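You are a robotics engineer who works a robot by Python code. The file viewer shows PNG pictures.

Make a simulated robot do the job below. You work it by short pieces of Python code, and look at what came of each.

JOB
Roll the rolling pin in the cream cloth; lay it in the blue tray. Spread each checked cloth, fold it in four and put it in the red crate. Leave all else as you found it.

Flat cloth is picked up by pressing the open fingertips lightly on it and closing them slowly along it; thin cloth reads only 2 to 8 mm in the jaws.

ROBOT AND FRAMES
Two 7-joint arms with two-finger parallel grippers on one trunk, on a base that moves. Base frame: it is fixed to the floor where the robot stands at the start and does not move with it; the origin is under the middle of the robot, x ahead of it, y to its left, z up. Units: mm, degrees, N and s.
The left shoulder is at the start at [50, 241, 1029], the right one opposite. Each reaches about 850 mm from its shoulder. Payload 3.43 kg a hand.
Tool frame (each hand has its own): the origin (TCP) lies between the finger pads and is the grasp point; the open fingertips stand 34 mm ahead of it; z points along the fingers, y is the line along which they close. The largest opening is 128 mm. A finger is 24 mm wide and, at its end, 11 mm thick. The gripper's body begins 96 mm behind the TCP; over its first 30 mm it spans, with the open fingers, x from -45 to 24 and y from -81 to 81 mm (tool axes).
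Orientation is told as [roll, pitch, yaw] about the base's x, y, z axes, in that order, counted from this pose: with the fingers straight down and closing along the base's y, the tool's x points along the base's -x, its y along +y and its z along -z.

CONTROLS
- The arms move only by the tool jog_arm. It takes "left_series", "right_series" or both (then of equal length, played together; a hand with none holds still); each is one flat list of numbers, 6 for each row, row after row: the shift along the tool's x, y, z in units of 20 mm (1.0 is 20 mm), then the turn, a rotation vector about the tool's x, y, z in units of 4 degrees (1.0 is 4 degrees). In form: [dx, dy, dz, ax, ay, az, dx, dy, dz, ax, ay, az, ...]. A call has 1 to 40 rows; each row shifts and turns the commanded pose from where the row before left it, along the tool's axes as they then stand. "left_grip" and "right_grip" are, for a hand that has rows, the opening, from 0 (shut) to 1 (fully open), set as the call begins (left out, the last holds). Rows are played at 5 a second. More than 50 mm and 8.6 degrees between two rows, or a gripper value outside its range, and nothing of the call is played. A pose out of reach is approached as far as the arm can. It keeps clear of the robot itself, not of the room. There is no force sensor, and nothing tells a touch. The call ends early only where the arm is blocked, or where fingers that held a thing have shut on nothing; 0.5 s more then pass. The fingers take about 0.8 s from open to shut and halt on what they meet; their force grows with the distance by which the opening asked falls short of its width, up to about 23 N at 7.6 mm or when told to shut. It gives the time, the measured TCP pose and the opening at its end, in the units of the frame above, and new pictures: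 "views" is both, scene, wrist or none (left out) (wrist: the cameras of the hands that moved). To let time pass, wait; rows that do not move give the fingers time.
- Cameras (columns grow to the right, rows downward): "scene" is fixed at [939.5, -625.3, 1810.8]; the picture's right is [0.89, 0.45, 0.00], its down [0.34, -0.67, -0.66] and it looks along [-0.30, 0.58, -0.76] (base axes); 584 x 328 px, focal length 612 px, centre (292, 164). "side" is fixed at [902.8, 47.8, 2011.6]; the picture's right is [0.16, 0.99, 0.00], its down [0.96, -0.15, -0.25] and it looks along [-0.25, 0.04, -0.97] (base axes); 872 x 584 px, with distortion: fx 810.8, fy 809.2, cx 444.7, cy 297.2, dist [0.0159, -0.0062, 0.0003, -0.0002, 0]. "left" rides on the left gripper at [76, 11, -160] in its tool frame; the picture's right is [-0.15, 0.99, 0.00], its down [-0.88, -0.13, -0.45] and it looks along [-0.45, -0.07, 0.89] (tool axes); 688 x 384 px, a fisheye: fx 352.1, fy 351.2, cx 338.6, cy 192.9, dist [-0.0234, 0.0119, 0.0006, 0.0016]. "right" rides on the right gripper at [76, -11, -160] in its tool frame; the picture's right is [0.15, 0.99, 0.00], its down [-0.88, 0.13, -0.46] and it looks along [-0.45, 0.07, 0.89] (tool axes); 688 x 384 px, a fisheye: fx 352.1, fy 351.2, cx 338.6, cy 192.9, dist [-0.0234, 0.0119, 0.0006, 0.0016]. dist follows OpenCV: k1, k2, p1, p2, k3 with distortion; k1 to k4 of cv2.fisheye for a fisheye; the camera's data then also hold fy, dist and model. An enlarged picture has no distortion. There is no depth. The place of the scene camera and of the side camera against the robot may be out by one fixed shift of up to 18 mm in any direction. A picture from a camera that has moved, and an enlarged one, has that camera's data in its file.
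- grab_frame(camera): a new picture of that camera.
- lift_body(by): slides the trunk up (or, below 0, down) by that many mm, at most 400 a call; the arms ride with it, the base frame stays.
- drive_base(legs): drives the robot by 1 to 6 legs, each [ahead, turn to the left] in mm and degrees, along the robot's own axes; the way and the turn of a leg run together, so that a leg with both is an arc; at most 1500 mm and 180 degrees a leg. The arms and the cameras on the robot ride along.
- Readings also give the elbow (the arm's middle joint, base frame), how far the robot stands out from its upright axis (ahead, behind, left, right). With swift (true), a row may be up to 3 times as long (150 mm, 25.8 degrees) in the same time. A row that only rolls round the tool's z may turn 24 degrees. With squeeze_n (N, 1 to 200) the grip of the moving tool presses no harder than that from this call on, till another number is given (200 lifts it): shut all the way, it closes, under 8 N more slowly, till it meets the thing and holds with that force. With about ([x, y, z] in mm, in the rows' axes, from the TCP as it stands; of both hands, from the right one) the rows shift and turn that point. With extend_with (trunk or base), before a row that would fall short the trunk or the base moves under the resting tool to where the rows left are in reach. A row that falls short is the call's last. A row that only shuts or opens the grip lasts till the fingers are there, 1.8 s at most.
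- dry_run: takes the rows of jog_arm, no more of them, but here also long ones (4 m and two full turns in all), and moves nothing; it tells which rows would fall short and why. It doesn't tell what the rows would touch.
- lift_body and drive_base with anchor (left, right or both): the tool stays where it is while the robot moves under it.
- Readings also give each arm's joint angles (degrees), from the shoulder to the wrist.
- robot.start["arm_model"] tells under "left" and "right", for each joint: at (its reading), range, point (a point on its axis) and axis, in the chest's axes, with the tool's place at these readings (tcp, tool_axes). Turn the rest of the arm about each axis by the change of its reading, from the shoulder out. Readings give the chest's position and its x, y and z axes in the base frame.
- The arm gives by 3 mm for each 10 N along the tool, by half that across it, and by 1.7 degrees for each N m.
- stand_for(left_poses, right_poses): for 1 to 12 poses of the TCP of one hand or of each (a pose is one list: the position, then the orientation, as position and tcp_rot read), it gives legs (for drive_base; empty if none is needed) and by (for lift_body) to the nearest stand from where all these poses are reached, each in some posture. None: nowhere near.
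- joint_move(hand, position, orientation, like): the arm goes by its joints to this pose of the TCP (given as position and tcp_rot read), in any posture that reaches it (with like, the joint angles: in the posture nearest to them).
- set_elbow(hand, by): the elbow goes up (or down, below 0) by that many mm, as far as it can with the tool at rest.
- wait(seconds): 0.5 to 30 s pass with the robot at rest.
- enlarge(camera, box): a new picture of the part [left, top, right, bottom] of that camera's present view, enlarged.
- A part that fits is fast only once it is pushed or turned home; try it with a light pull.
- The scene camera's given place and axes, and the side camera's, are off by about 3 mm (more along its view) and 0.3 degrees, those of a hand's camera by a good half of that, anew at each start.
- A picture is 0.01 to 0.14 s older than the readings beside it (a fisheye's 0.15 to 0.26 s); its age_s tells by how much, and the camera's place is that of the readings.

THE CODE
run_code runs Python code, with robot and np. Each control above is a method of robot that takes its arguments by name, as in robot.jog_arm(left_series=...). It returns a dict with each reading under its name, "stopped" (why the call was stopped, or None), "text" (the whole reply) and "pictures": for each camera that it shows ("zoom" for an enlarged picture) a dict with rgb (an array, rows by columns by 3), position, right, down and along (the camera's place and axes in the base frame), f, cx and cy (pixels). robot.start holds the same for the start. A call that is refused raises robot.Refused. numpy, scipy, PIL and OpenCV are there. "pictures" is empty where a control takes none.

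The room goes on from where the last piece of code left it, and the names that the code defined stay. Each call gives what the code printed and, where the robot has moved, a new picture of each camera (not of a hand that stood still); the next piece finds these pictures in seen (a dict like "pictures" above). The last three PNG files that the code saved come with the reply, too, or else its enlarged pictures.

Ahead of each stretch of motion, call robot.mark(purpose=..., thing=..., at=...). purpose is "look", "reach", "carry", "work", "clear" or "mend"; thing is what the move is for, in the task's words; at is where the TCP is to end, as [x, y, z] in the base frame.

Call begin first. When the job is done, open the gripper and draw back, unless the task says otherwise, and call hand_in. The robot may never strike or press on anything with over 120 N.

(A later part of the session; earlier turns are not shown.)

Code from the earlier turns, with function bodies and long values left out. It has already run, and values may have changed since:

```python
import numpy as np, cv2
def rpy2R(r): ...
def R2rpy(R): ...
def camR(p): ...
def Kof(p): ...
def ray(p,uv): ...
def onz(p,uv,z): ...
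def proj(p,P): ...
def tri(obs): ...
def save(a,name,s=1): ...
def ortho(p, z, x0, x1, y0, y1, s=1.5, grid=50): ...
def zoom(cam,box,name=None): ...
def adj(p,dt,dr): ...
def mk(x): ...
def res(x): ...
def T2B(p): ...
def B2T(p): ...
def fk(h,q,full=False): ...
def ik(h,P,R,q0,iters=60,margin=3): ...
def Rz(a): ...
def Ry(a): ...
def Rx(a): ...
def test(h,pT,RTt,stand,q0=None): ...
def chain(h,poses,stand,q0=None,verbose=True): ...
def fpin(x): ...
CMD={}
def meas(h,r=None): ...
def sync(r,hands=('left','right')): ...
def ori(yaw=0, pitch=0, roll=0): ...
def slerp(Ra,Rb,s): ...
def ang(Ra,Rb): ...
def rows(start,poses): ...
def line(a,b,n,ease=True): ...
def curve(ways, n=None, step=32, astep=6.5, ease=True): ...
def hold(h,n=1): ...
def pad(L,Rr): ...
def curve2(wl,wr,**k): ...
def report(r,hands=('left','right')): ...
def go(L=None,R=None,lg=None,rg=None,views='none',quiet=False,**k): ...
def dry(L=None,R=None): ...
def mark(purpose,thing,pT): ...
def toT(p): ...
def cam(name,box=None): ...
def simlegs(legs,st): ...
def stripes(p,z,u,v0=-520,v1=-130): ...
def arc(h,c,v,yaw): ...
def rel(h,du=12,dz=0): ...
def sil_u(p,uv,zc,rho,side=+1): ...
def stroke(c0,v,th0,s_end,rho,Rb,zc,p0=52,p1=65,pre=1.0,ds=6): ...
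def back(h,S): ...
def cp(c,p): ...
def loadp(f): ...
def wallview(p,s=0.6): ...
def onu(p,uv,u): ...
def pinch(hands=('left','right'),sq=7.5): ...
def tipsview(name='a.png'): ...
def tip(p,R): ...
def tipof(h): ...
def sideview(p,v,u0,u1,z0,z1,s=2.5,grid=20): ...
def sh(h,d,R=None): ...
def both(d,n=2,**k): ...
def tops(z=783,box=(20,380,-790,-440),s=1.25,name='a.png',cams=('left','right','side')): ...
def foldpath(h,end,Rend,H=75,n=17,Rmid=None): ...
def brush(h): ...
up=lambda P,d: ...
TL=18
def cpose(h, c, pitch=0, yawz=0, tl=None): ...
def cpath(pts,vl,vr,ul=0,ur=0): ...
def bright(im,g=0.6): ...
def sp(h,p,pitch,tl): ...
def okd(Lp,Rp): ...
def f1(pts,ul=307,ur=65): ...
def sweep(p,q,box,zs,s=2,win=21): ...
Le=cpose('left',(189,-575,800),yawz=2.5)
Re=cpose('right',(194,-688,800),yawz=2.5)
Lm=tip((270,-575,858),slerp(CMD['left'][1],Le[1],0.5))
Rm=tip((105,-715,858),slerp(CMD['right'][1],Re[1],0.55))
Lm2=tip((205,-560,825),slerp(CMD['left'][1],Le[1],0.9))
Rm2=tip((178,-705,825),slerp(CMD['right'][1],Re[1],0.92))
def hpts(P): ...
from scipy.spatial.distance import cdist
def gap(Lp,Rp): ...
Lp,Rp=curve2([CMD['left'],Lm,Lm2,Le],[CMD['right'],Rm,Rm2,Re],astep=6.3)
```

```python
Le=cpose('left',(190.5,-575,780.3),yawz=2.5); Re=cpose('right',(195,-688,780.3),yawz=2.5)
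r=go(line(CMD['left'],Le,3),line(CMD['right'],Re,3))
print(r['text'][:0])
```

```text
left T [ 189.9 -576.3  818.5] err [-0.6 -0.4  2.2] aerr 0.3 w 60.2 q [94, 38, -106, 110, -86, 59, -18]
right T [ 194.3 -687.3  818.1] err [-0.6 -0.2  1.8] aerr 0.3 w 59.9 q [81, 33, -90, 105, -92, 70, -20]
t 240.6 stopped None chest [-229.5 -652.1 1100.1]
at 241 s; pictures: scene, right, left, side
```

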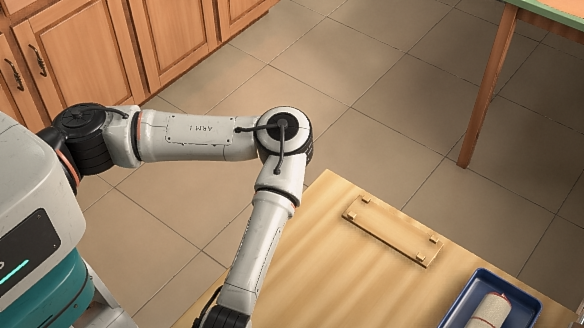

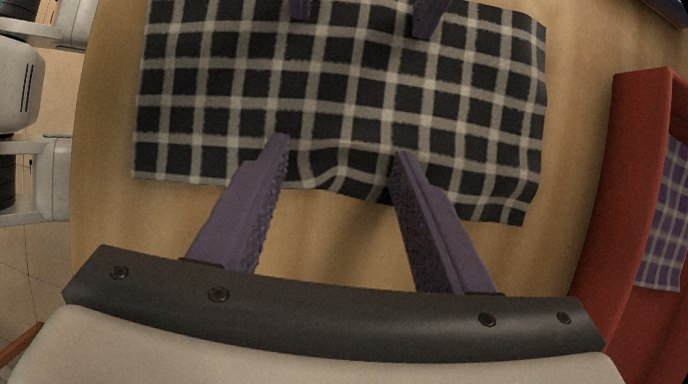

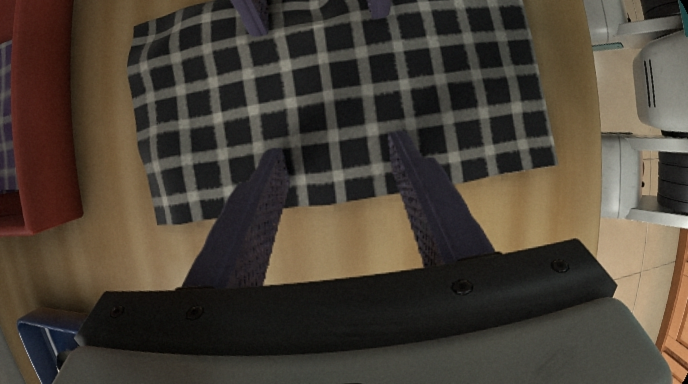

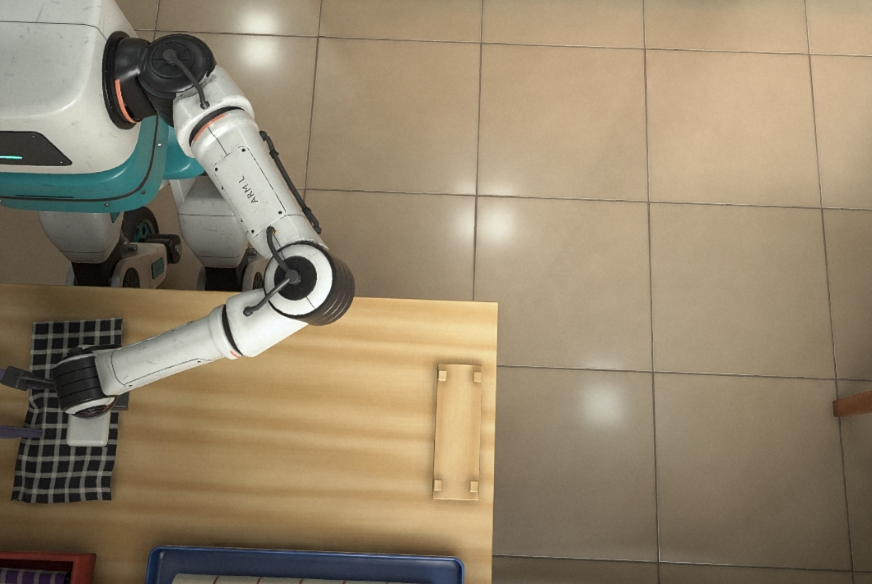

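```python
r=go(hold('left'),hold('right'),lg=0,rg=0,squeeze_n=7.5)
tipsview('a.png')
```

```text
left T [ 189.9 -577.2  818.4] err [-0.7 -1.3  2.1] aerr 0.2 w 3.8 q [94, 38, -106, 110, -86, 59, -18]
right T [ 194.4 -687.5  818.7] err [-0.6 -0.4  2.4] aerr 0.4 w 13.0 q [81, 33, -90, 105, -92, 70, -21]
t 245.1 stopped None chest [-229.7 -652.  1100. ]
at 245 s; pictures: scene, right, left, side, a.png
```

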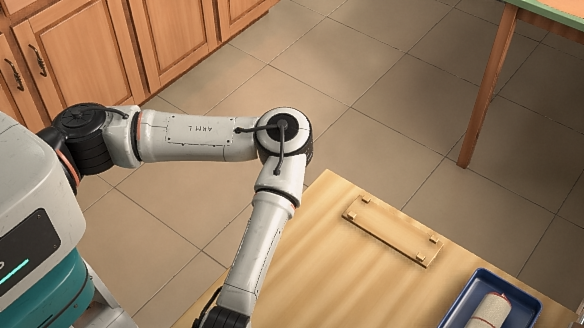

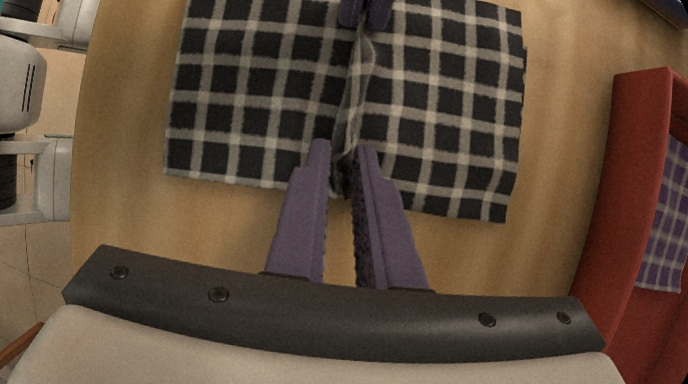

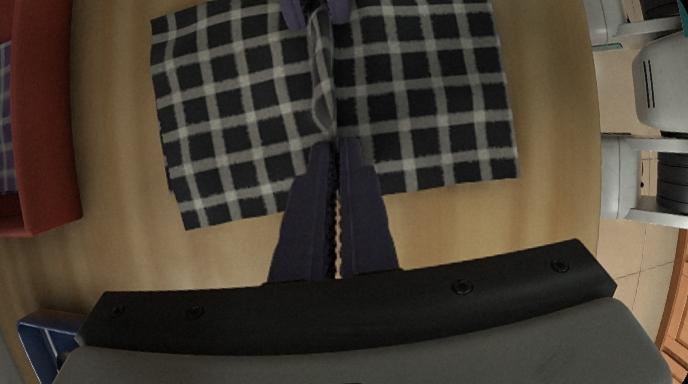

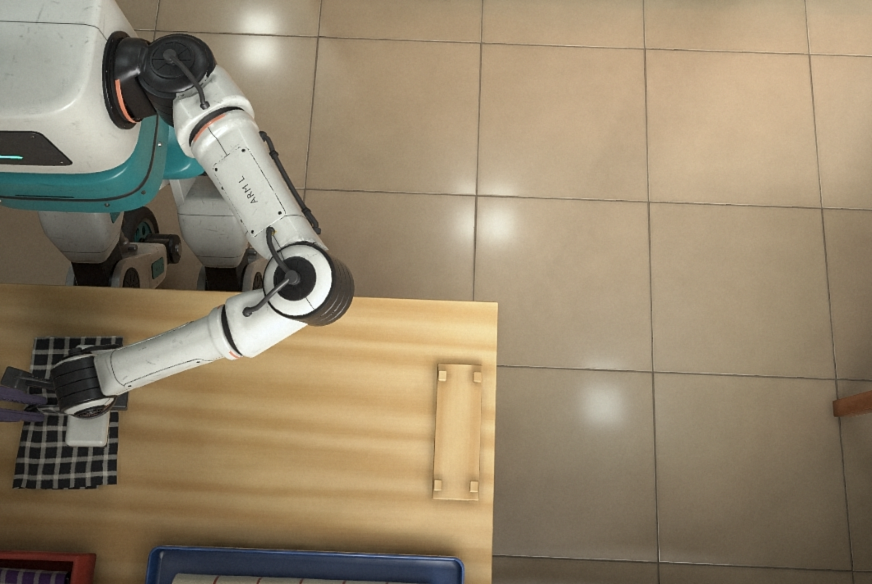

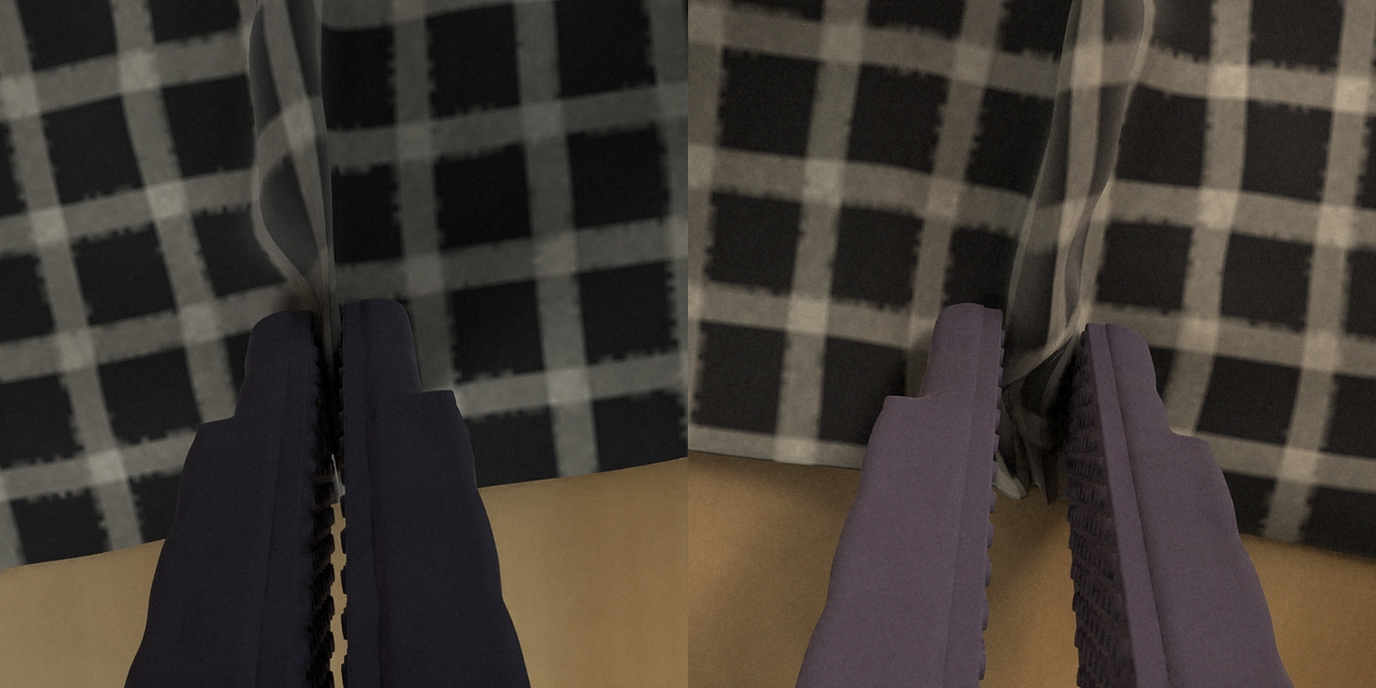

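```python
wl,wr=cpath([(194,-2,845,0),(208,-10,905,4),(250,-22,950,10)],-575,-688)
Lp,Rp=curve2(wl,wr,step=20)
print(len(Lp),gap(Lp,Rp))
if okd(Lp,Rp):
    mark('work','black checked cloth: second fold',Lp[-1][0])
    r=go(Lp,Rp)
    print(r['text'])
    save(np.hstack([bright(cam('left',[240,0,440,200])['rgb']),bright(cam('right',[240,0,440,200])['rgb'])]),'a.png')
    save(bright(cam('side',[0,380,160,520])['rgb']),'b.png')
```

```text
10 [10, 10, 10, 10, 10, 10, 10, 10, 10, 10]
every row is in reach
left T [ 243.7 -597.5  986.3] err [-0.   0.4  0.8] aerr 0.3 w 4.3 q [110, 34, -95, 102, -75, 72, -24]
right T [ 243.4 -709.8  985.9] err [-0.3 -0.7  0.4] aerr 0.3 w 4.9 q [98, 35, -80, 103, -83, 82, -21]
t 247.6 stopped None chest [-229.2 -652.  1100. ]
time: 247.6
left_position: [727.8, -447.5, 986.3]
left_tcp_rot: [-10.5, 17.9, 75.7]
left_gripper_width: 4.3
left_joint angles: [109.5, 33.6, -95.0, 101.9, -75.0, 71.9, -23.5]
left_elbow: [627.0, -77.0, 1188.0]
right_position: [705.5, -557.5, 985.9]
right_tcp_rot: [10.4, 17.7, -98.4]
right_gripper_width: 4.9
right_joint angles: [98.0, 34.6, -80.4, 102.8, -83.2, 81.9, -21.2]
right_elbow: [485.0, -862.0, 1140.1]
left joints allow a turn about the tool's z of: [150.0, -230.0]
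right joints allow a turn about the tool's z of: [190.0, -150.0]
trunk travel left (down, up): [-272.0, 129.0]
robot x, y, heading: [250.9, -407.9, -11.1]
stands out: [520.0, 280.0, 460.0, 460.0]
chest position: [253.4, -408.3, 1100.0]
chest axes: [[0.9818, -0.1899, 0.0], [0.1899, 0.9818, -0.0001], [0.0, 0.0001, 1.0]]
at 249 s; pictures: scene, right, left, side, a.png, b.png
```

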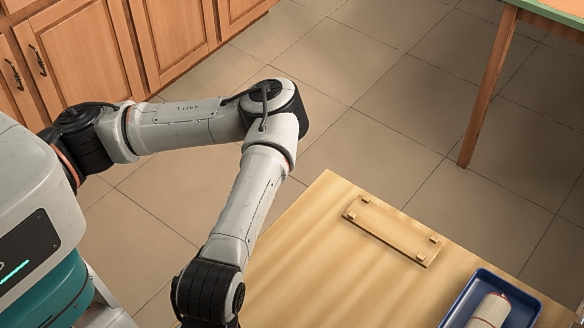

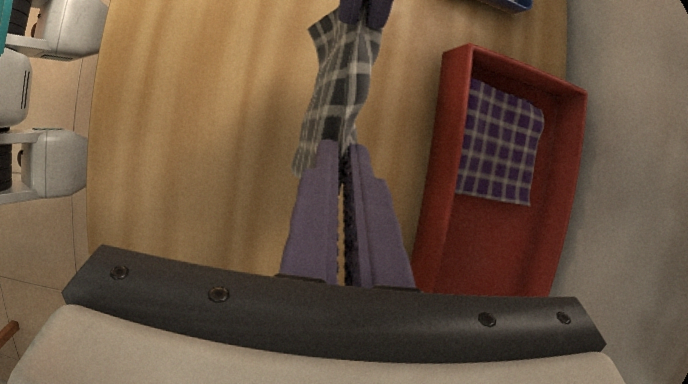

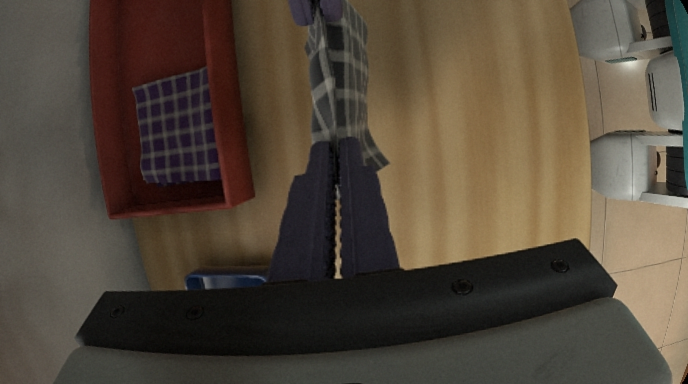

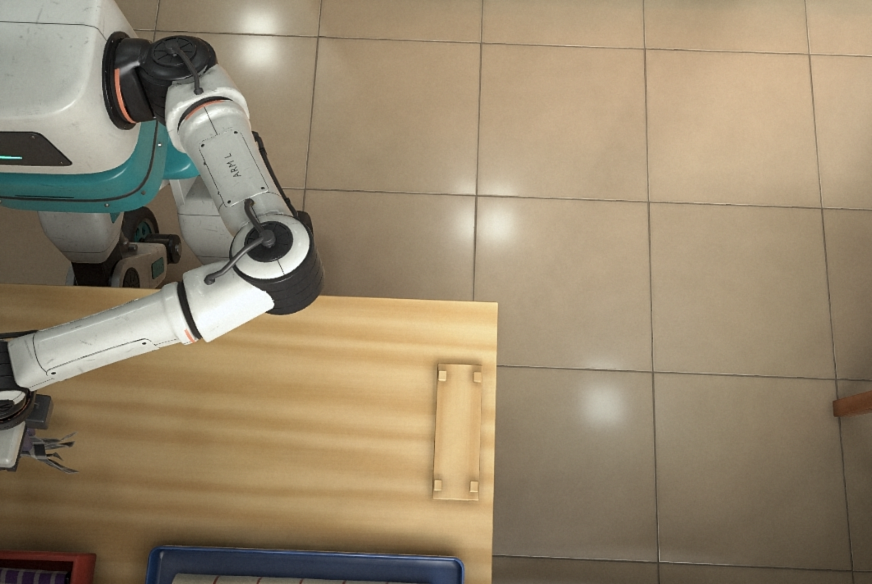

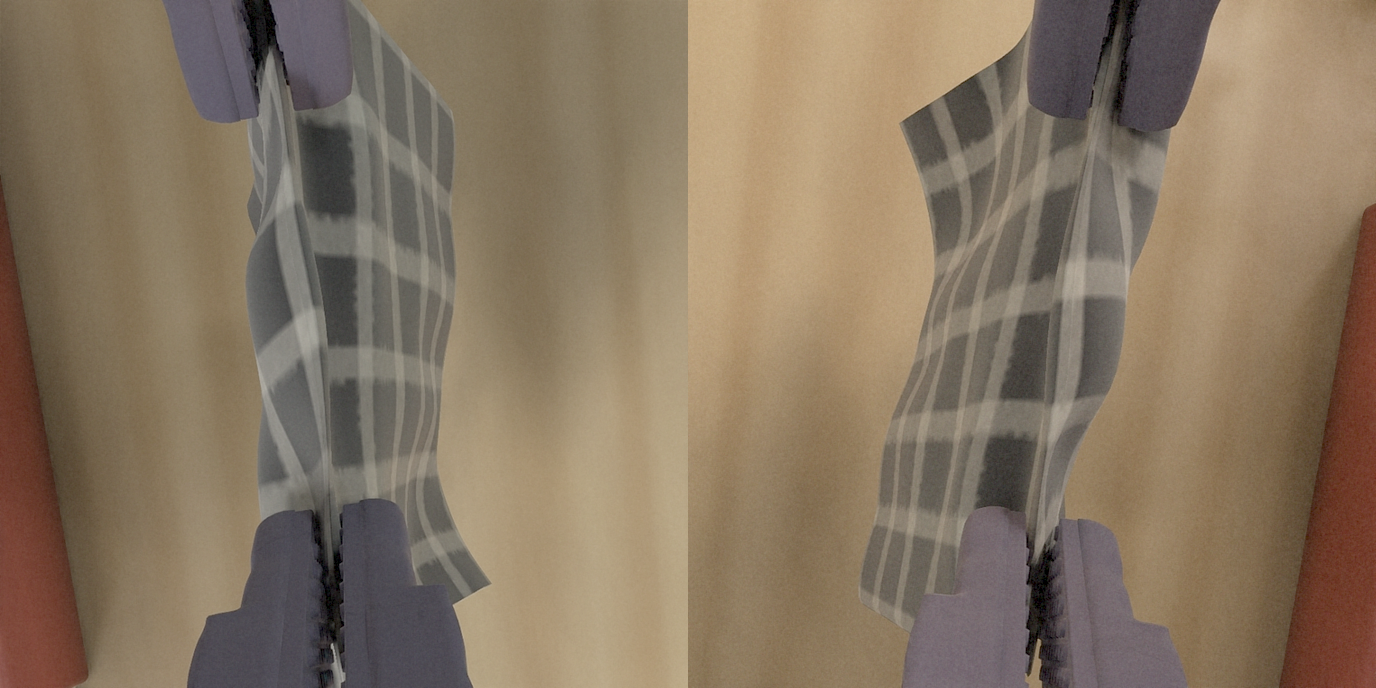

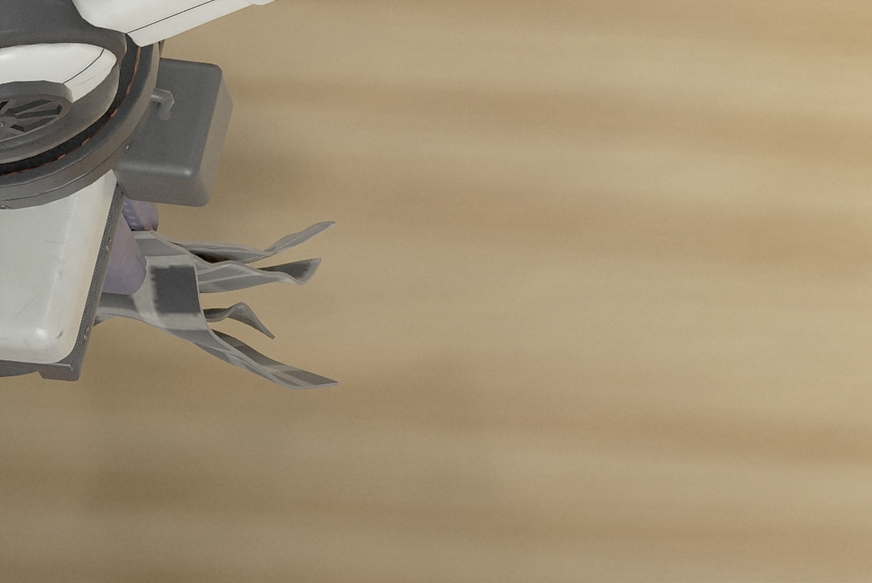

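```python
mark('carry','black checked cloth',cpose('left',(447,-772,799),10)[0])
r=robot.drive_base(legs=[[0,-16]])
sync(r); report(r)
print(r['stopped'], r['robot x, y, heading'])
for h in ('left','right'): print(h,CMD[h][0]+CMD[h][1]@np.array([-12,0,34.]))
```

```text
left T [ 240.7 -729.1  985.5] err [0. 0. 0.] aerr 0.0 w 4.1 q [109, 34, -95, 102, -75, 72, -23]
right T [ 209.3 -837.   985.6] err [0. 0. 0.] aerr 0.0 w 4.9 q [98, 35, -80, 103, -83, 82, -21]
t 250.3 stopped None chest [-229.1 -652.2 1100. ]
None [253.5, -407.2, -26.6]
left [ 246.9 -730.   950. ]
right [ 215.  -839.6  950.1]
at 250 s; pictures: scene, right, left, side
```

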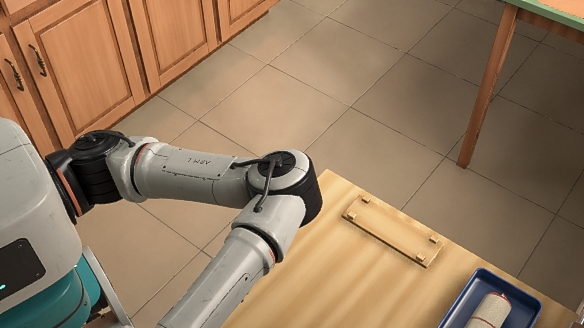

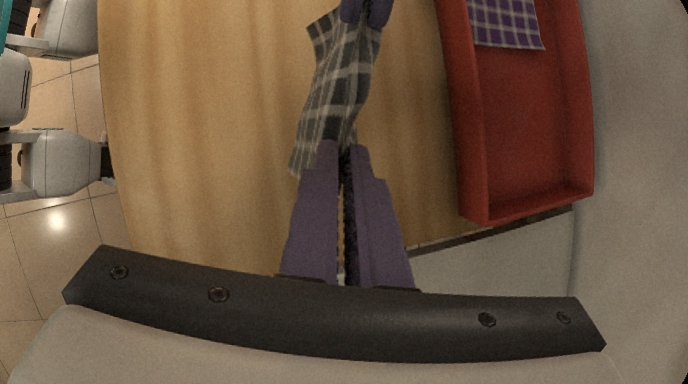

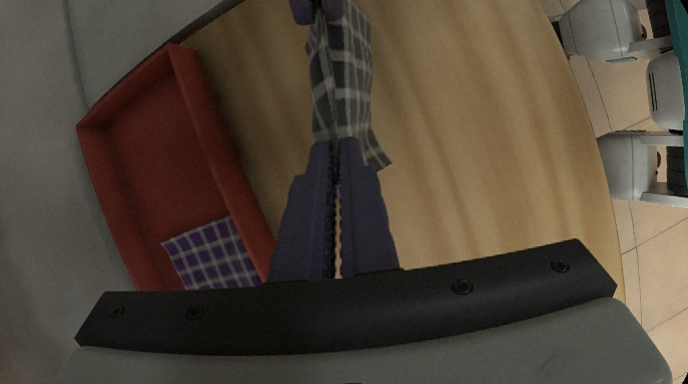

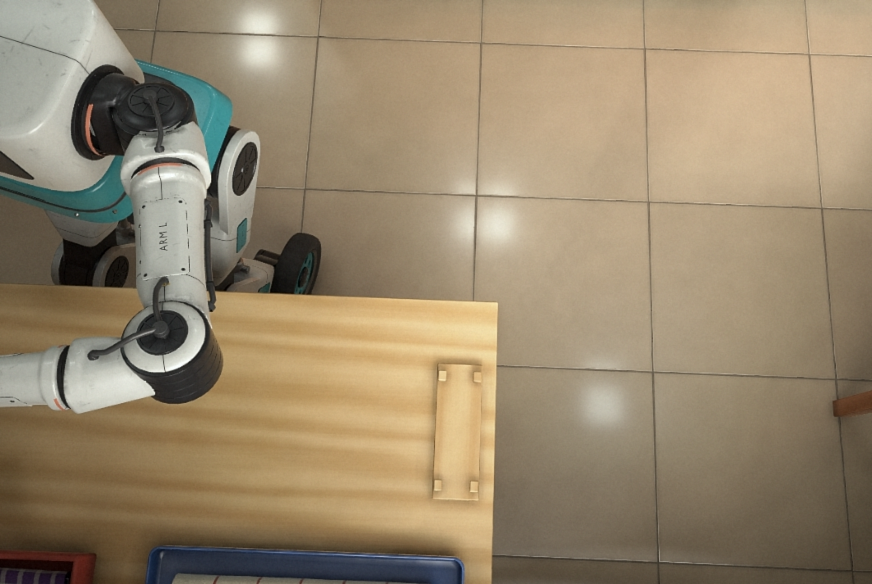

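```python
pl,pr=cam('left'),cam('right')
save(np.hstack([ortho(pl,850,360,640,-980,-660,s=2,grid=50),ortho(pr,850,360,640,-980,-660,s=2,grid=50)]),'a.png')
save(np.hstack([ortho(pl,791,360,640,-980,-660,s=2,grid=50),ortho(pr,791,360,640,-980,-660,s=2,grid=50)]),'b.png')
def pair(u,vc,z,pitch,yaw=0,w=113):
    d=Rz(yaw)@np.array([0,w/2,0]); c=np.array([u,vc,z],float)
    return cpose('left',c+d,pitch,yaw),cpose('right',c-d,pitch,yaw)
def ppath(pts,w=113,**k):
    P=[pair(*p,w=w) for p in pts]
    return curve2([CMD['left']]+[p[0] for p in P],[CMD['right']]+[p[1] for p in P],**k)
VC=-829
L1p,R1p=ppath([(320,-806,970,17,-8),(420,VC+3,970,26,-2),(505,VC,944,35,0),(560,VC,914,41,0)],step=30)
keep=dict(CMD)
CMD['left'],CMD['right']=L1p[-1],R1p[-1]
L2p,R2p=ppath([(555,VC,899,40),(529,VC,884,35),(494,VC,852,27),(466,VC,821,19),(448,VC,800,13)],step=16)
CMD.update(keep)
print(len(L1p),len(L2p),okd(L1p+L2p,R1p+R2p))
```

```text
right hand would fall short: row 10, 11, 12 (row 10: the arm is stretched; short by 5.0 mm and 0.0 degrees; no clear posture reaches the last pose from here; it does with the base 100.0 mm ahead and 0.0 to the left; it does with the tool turned by [-4.0, -28.0, -9.0] degrees about the base axes; with extend_with the robot looks for a place from which the rows are in reach)
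12 10 False
at 251 s; pictures: scene, side, a.png, b.png
```

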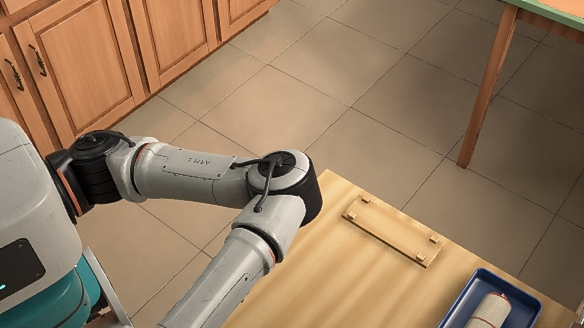

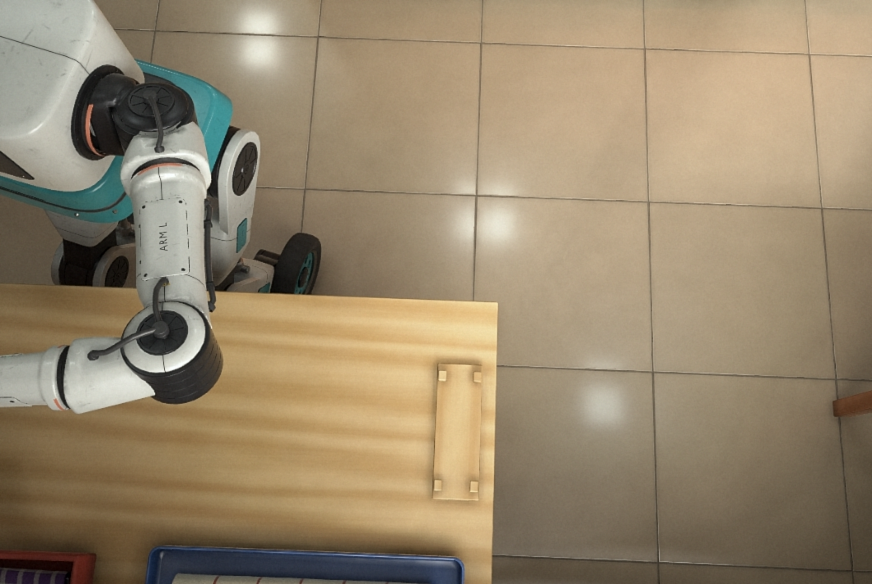

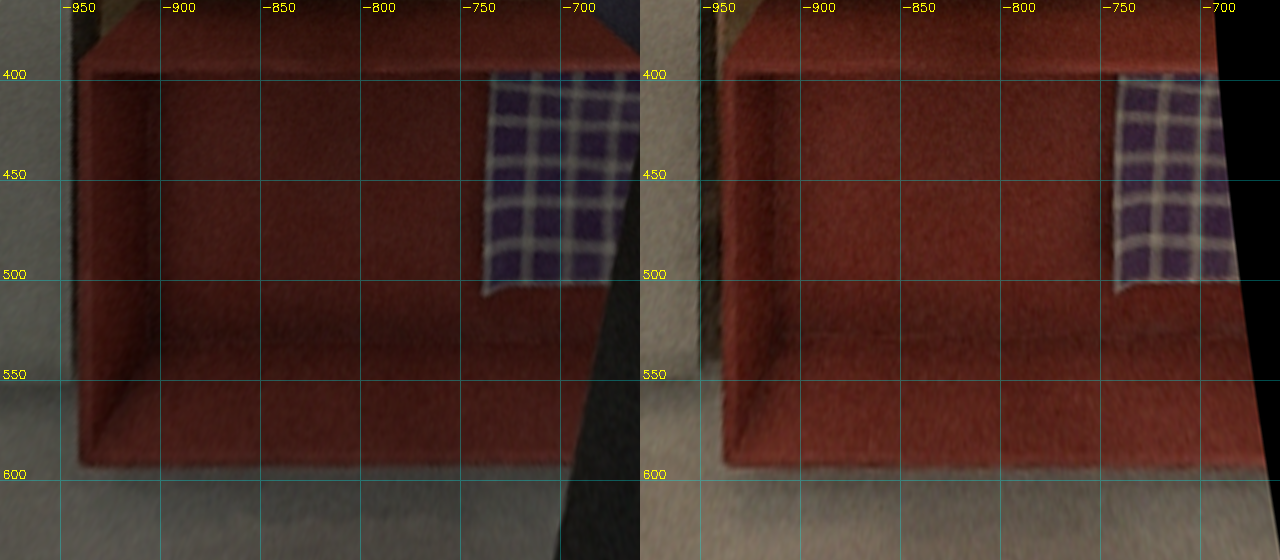

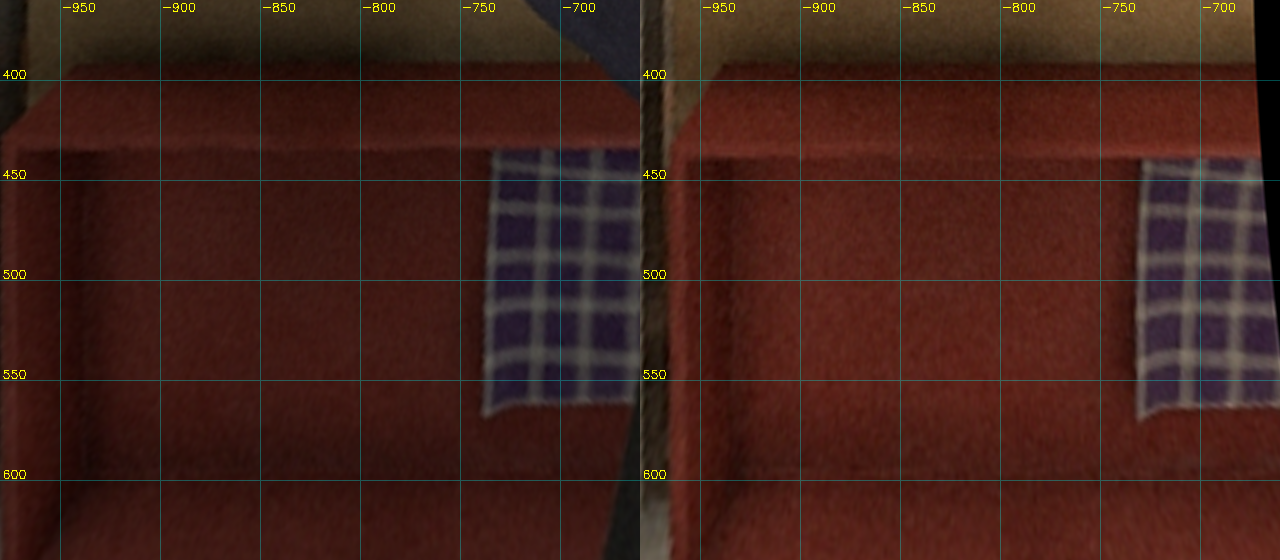

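```python
Sa=cam('side',[0,120,260,300]); Ca=cam('scene',[0,200,190,328])
save(Sa['rgb'],'a.png',1.3); save(Ca['rgb'],'b.png',1.8)
print(Sa['rgb'].shape,Ca['rgb'].shape,Ca['position'])
ch=np.array([-229.1,-652.2,1100.]); 
def shd(h,c=ch,hd=-15.6): return c+Rz(hd)@np.array([50,241 if h=='left' else -241,0])
wr_=lambda P: P[0]-P[1][:,2]*236
print([int(np.linalg.norm(wr_(P)-shd('right'))) for P in R1p+R2p])
print([int(np.linalg.norm(wr_(P)-shd('left'))) for P in L1p+L2p])
```

```text
(583, 872, 3) (328, 584, 3) [ 479.  -726.3 1797.2]
[427, 447, 470, 493, 516, 541, 564, 583, 600, 615, 627, 637, 637, 635, 629, 626, 624, 625, 627, 630, 635, 639]
[425, 438, 453, 468, 486, 503, 518, 530, 542, 553, 563, 571, 570, 569, 563, 561, 560, 560, 562, 565, 569, 573]
at 251 s; pictures: a.png, b.png
```

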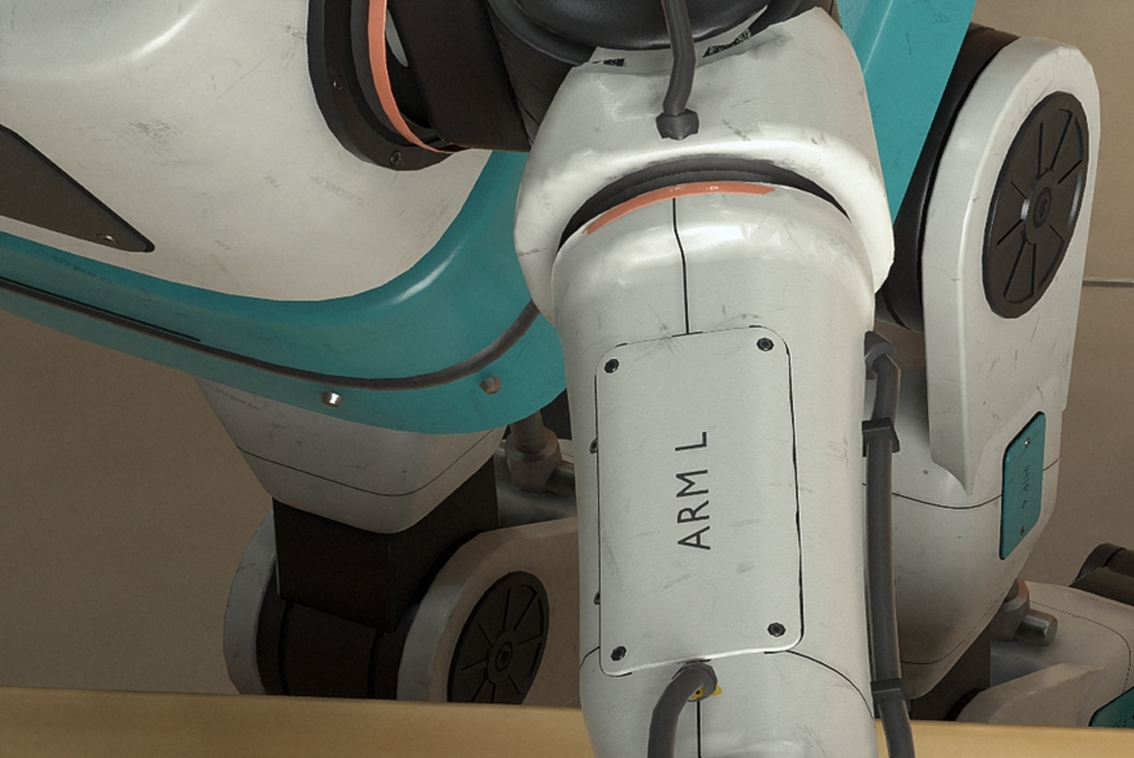

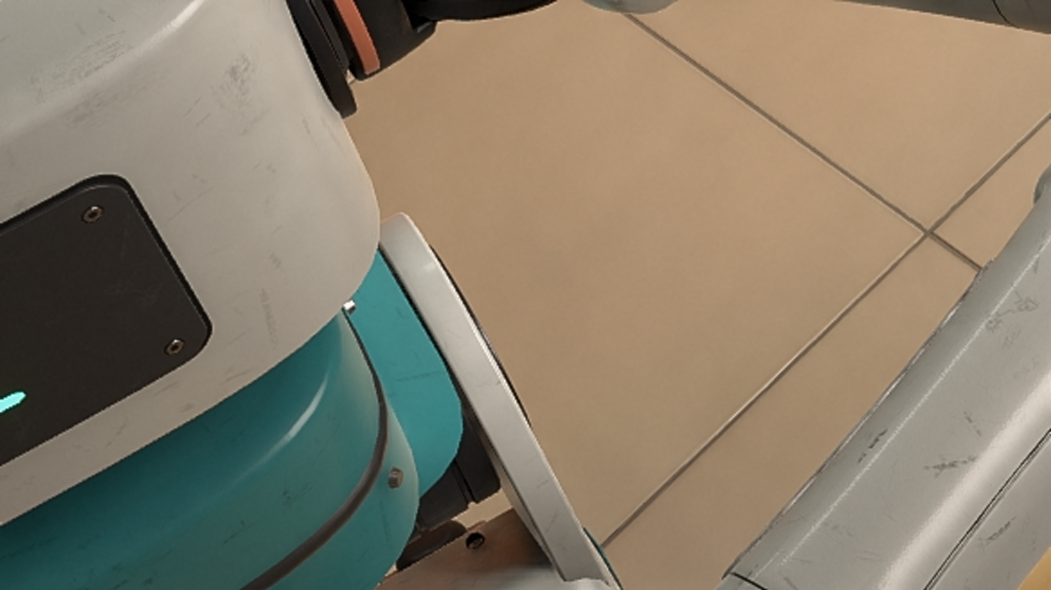

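```python
print(tri([(Sa,(490/1.3,384/1.3)),(Ca,(395/1.8,478/1.8))]))
for z in (700,750,780,820,860): print(z,onz(Sa,np.array([[450/1.3,435/1.3]]),z))
for ahead,turn in [(0,8),(0,7),(20,5),(30,0),(35,0),(25,3),(30,4)]:
    hd=-15.6+turn; c=ch+Rz(-15.6+turn/2)@np.array([ahead,0,0])
    print(ahead,turn,max(int(np.linalg.norm(wr_(P)-shd('right',c,hd))) for P in R1p+R2p),max(int(np.linalg.norm(wr_(P)-shd('left',c,hd))) for P in L1p+L2p))
```

```text
(array([ -82.6, -559.4,  900.4]), [1.1, 1.1])
700 [[-133.3 -662.   700. ]]
750 [[-116.2 -639.3  750. ]]
780 [[-106.  -625.7  780. ]]
820 [[ -92.3 -607.5  820. ]]
860 [[ -78.6 -589.3  860. ]]
0 8 605 607
0 7 609 603
20 5 598 575
30 0 610 544
35 0 605 539
25 3 602 562
30 4 592 561
at 251 s; pictures: none, as the robot has not moved
```

```python
r=robot.drive_base(legs=[[25,5]])
sync(r); report(r)
print(r['stopped'], r['robot x, y, heading'])
for h in ('left','right'): print(h,CMD[h][0]+CMD[h][1]@np.array([-12,0,34.]))
L1p,R1p=ppath([(340,-790,972,18,-5),(425,VC+8,970,26,-1),(505,VC,944,35,0),(560,VC,914,41,0)],step=30)
keep=dict(CMD)
CMD['left'],CMD['right']=L1p[-1],R1p[-1]
L2p,R2p=ppath([(555,VC,899,40),(529,VC,884,35),(494,VC,852,27),(466,VC,821,18),(448,VC,800,12)],step=16)
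CMD.update(keep)
print(len(L1p),len(L2p),okd(L1p+L2p,R1p+R2p),gap(L1p,R1p))
```

```text
left T [ 270.8 -693.2  985.3] err [0. 0. 0.] aerr 0.0 w 4.1 q [109, 34, -95, 102, -75, 72, -23]
right T [ 248.5 -803.1  985.3] err [0. 0. 0.] aerr 0.0 w 4.9 q [98, 35, -80, 103, -83, 82, -21]
t 251.9 stopped None chest [-204.1 -657.3 1100. ]
None [273.1, -417.1, -22.0]
left [ 277.1 -693.6  949.8]
right [ 254.4 -805.2  949.8]
every row is in reach
11 10 True [10, 9, 8, 8, 9, 10, 10, 11, 10, 10, 10]
at 252 s; pictures: scene, right, left, side
```

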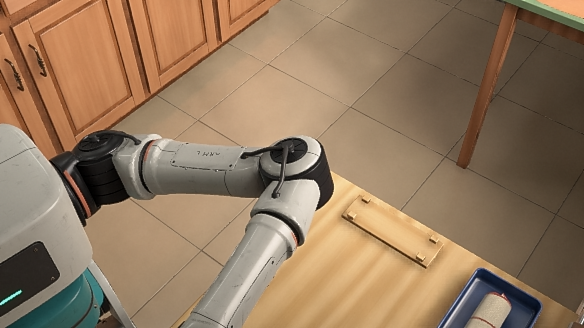

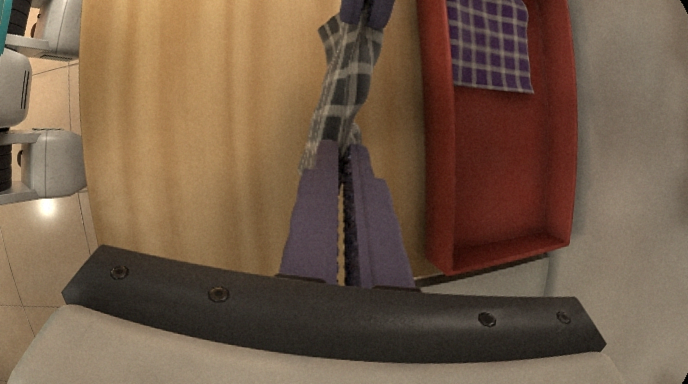

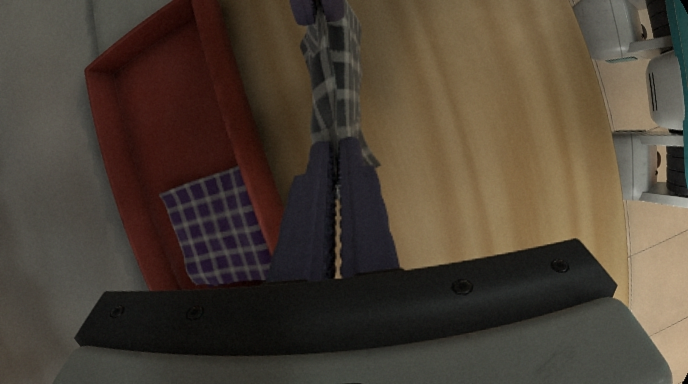

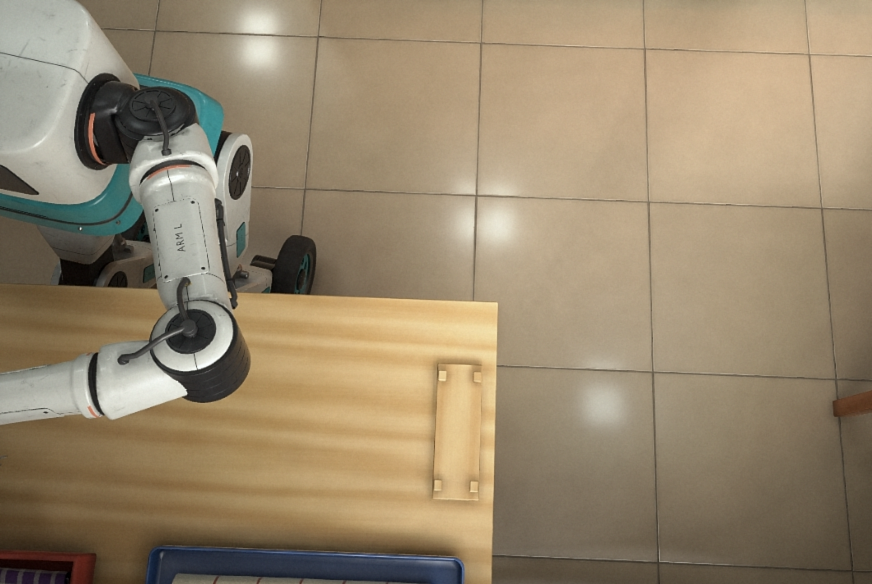

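```python
r=go(L1p,R1p)
save(np.hstack([bright(cam('left',[240,0,480,220])['rgb']),bright(cam('right',[200,0,440,220])['rgb'])]),'a.png')
```

```text
left T [ 536.2 -773.4  940.8] err [-0.1 -0.  -0.4] aerr 0.2 w 4.1 q [97, 6, -104, 51, -102, 46, -32]
right T [ 536.3 -885.   941.3] err [-0.1 -0.4  0.1] aerr 0.2 w 4.9 q [86, 13, -75, 38, -92, 52, -87]
t 256.6 stopped None chest [-204.3 -657.4 1100.3]
at 257 s; pictures: scene, right, left, side, a.png
```

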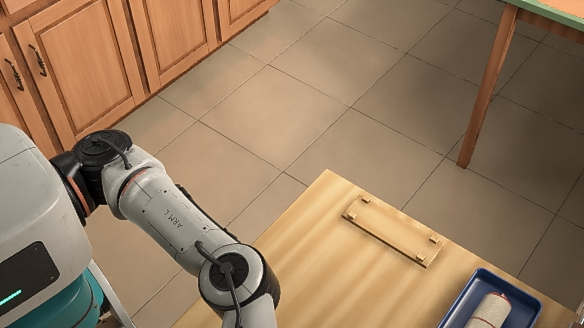

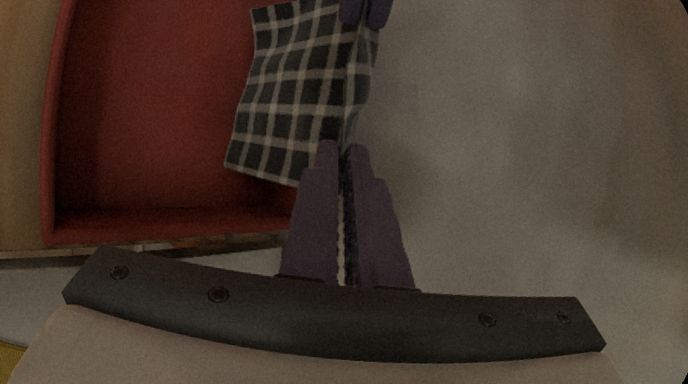

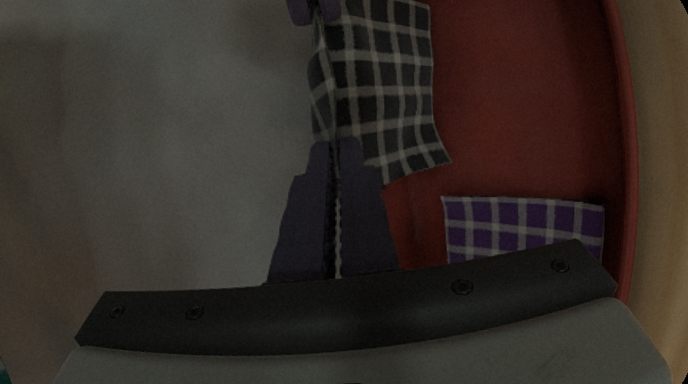

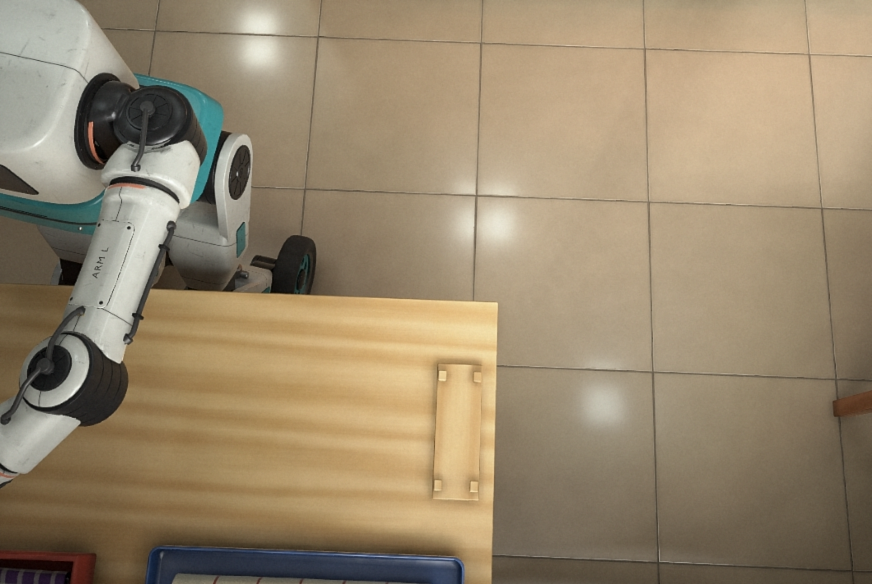

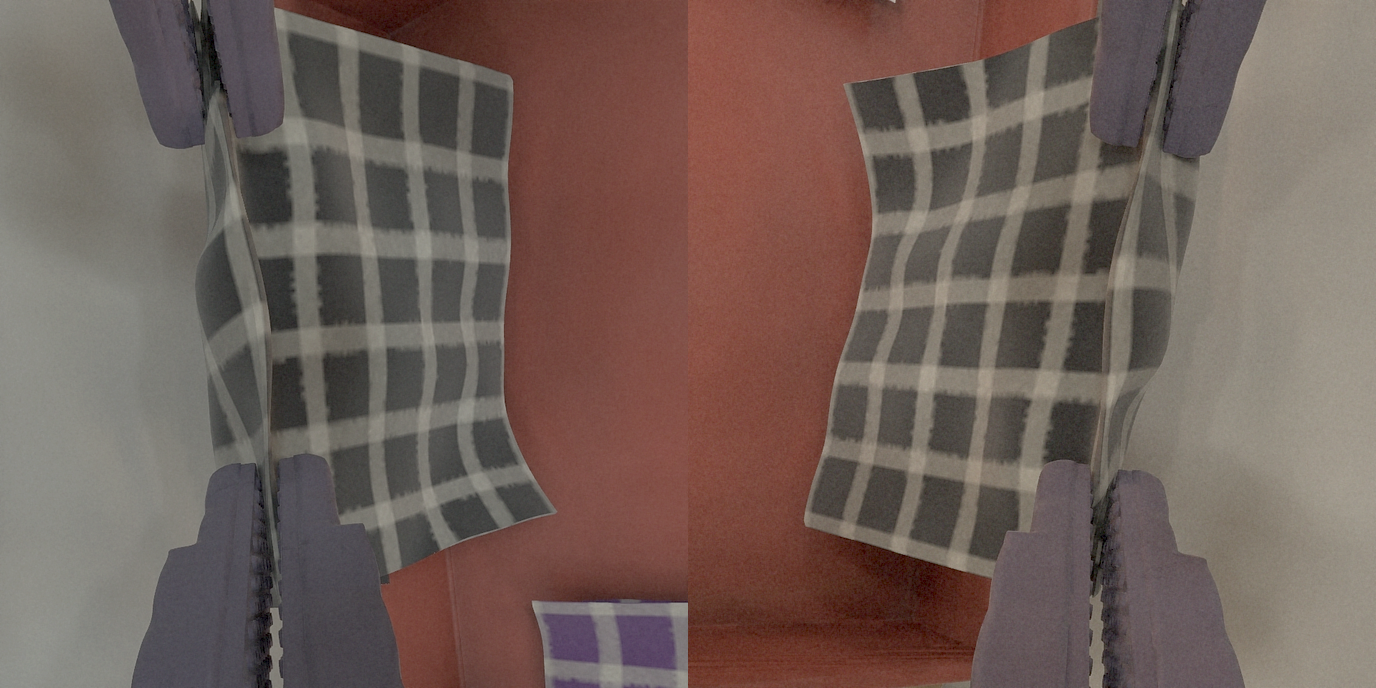

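```python
La=cam('left',[240,0,480,220]); Ra=cam('right',[200,0,440,220])
for a,b in [((556,513),(158,85)),((512,78),(118,524)),((529,472),(173,132)),((503,400),(186,222)),((501,324),(175,297)),((510,528),(215,78)),((450,546),(283,62)),((490,490),(220,138)),((466,410),(228,216))]:
    print(tri([(La,a),(Ra,b)]))
save(np.hstack([bright(La['rgb']),bright(Ra['rgb'])]),'a.png')
```

```text
(array([ 533. , -767.9,  819.3]), [0.3, 0.3])
(array([ 535.8, -894.7,  814.8]), [1.0, 1.0])
(array([ 534.4, -781.9,  829.7]), [1.0, 1.0])
(array([ 541.2, -803.9,  828.8]), [0.8, 0.8])
(array([ 539. , -825.5,  830.3]), [0.5, 0.5])
(array([ 540.8, -766.1,  835.4]), [0.4, 0.4])
(array([ 546.2, -765. ,  860. ]), [0.3, 0.3])
(array([ 550.6, -777.2,  826. ]), [0.4, 0.4])
(array([ 545.6, -802.3,  843.5]), [0.5, 0.5])
at 258 s; pictures: a.png
```

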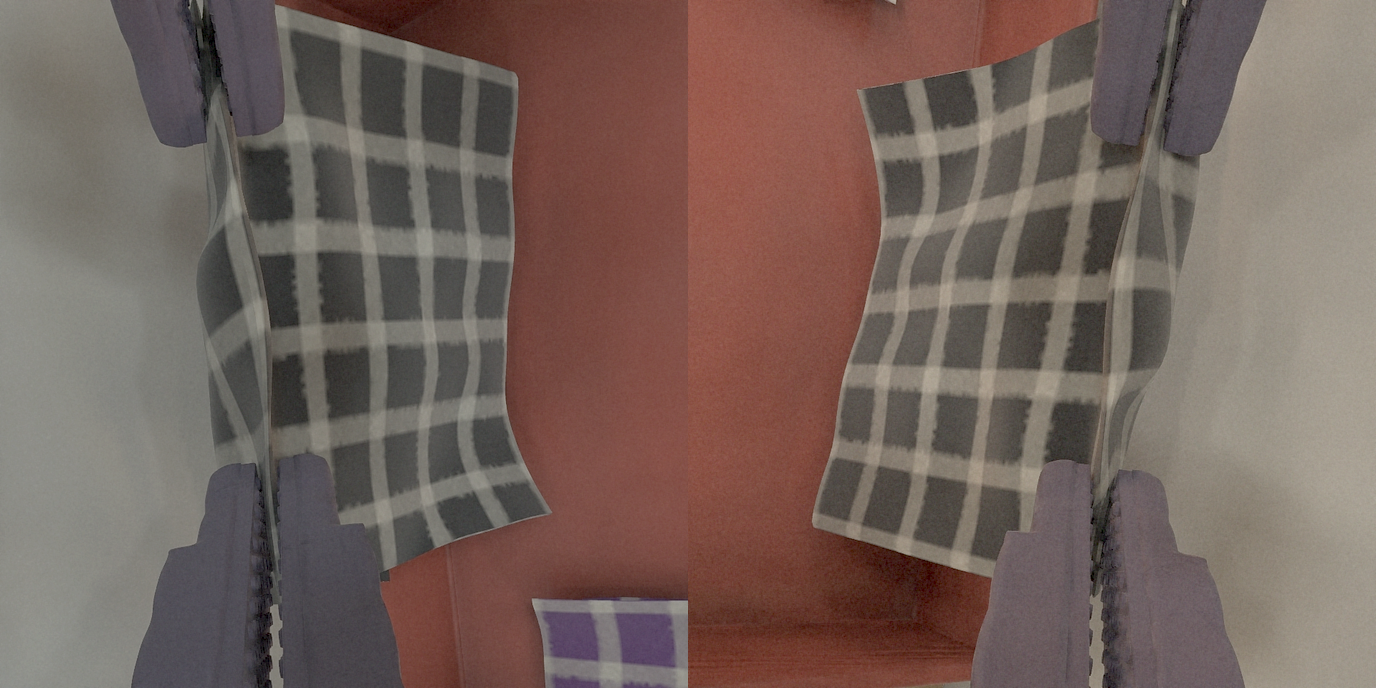

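```python
La=cam('left',[240,0,480,220]); Ra=cam('right',[200,0,440,220])
save(np.hstack([bright(La['rgb']),bright(Ra['rgb'])]),'a.png')
def frontview(p,u,v0,v1,z0,z1,s=3):
    vs=np.arange(v1,v0,-1/s); zs=np.arange(z1,z0,-1/s); Zz,V=np.meshgrid(zs,vs,indexing='ij')
    uv=proj(p,np.c_[np.full(V.size,u),V.ravel(),Zz.ravel()]).astype(np.float32)
    return cv2.remap(np.ascontiguousarray(p['rgb']),uv[:,0].reshape(V.shape),uv[:,1].reshape(V.shape),cv2.INTER_CUBIC)
us=np.arange(520,590,1.5); cs=[]
for u in us:
    a=cv2.cvtColor(frontview(La,u,-900,-750,790,910,2),cv2.COLOR_RGB2GRAY).astype(np.float32); b=cv2.cvtColor(frontview(Ra,u,-900,-750,790,910,2),cv2.COLOR_RGB2GRAY).astype(np.float32)
    f=lambda x: cv2.GaussianBlur(x,(0,0),14)
    a=a-f(a); b=b-f(b); cs.append(f(a*b)/np.sqrt(f(a*a)*f(b*b)+1e-3))
cs=np.array(cs); U=us[cs.argmax(0)]
vv=np.arange(-765,-895,-12); print('  ',vv)
for z in range(890,795,-10): print(z,U[(910-z)*2,(-750-vv)*2].astype(int))
save(np.hstack([bright(frontview(La,555,-910,-740,780,920)),bright(frontview(Ra,555,-910,-740,780,920))]),'b.png')
```

```text
[-765 -777 -789 -801 -813 -825 -837 -849 -861 -873 -885]
890 [553 551 551 550 550 547 547 545 545 544 544]
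880 [553 553 551 551 548 545 545 545 544 544 542]
870 [553 553 553 551 548 545 545 545 545 544 541]
860 [545 553 553 551 550 545 545 544 542 542 539]
850 [539 551 551 551 548 545 544 542 542 541 538]
840 [539 548 545 551 550 545 545 542 541 541 536]
830 [521 544 547 550 550 547 545 542 541 539 536]
820 [533 535 536 538 554 548 548 544 544 541 550]
810 [535 536 541 542 560 578 551 577 547 542 556]
800 [586 533 544 547 568 584 551 583 541 544 547]
at 258 s; pictures: a.png, b.png
```

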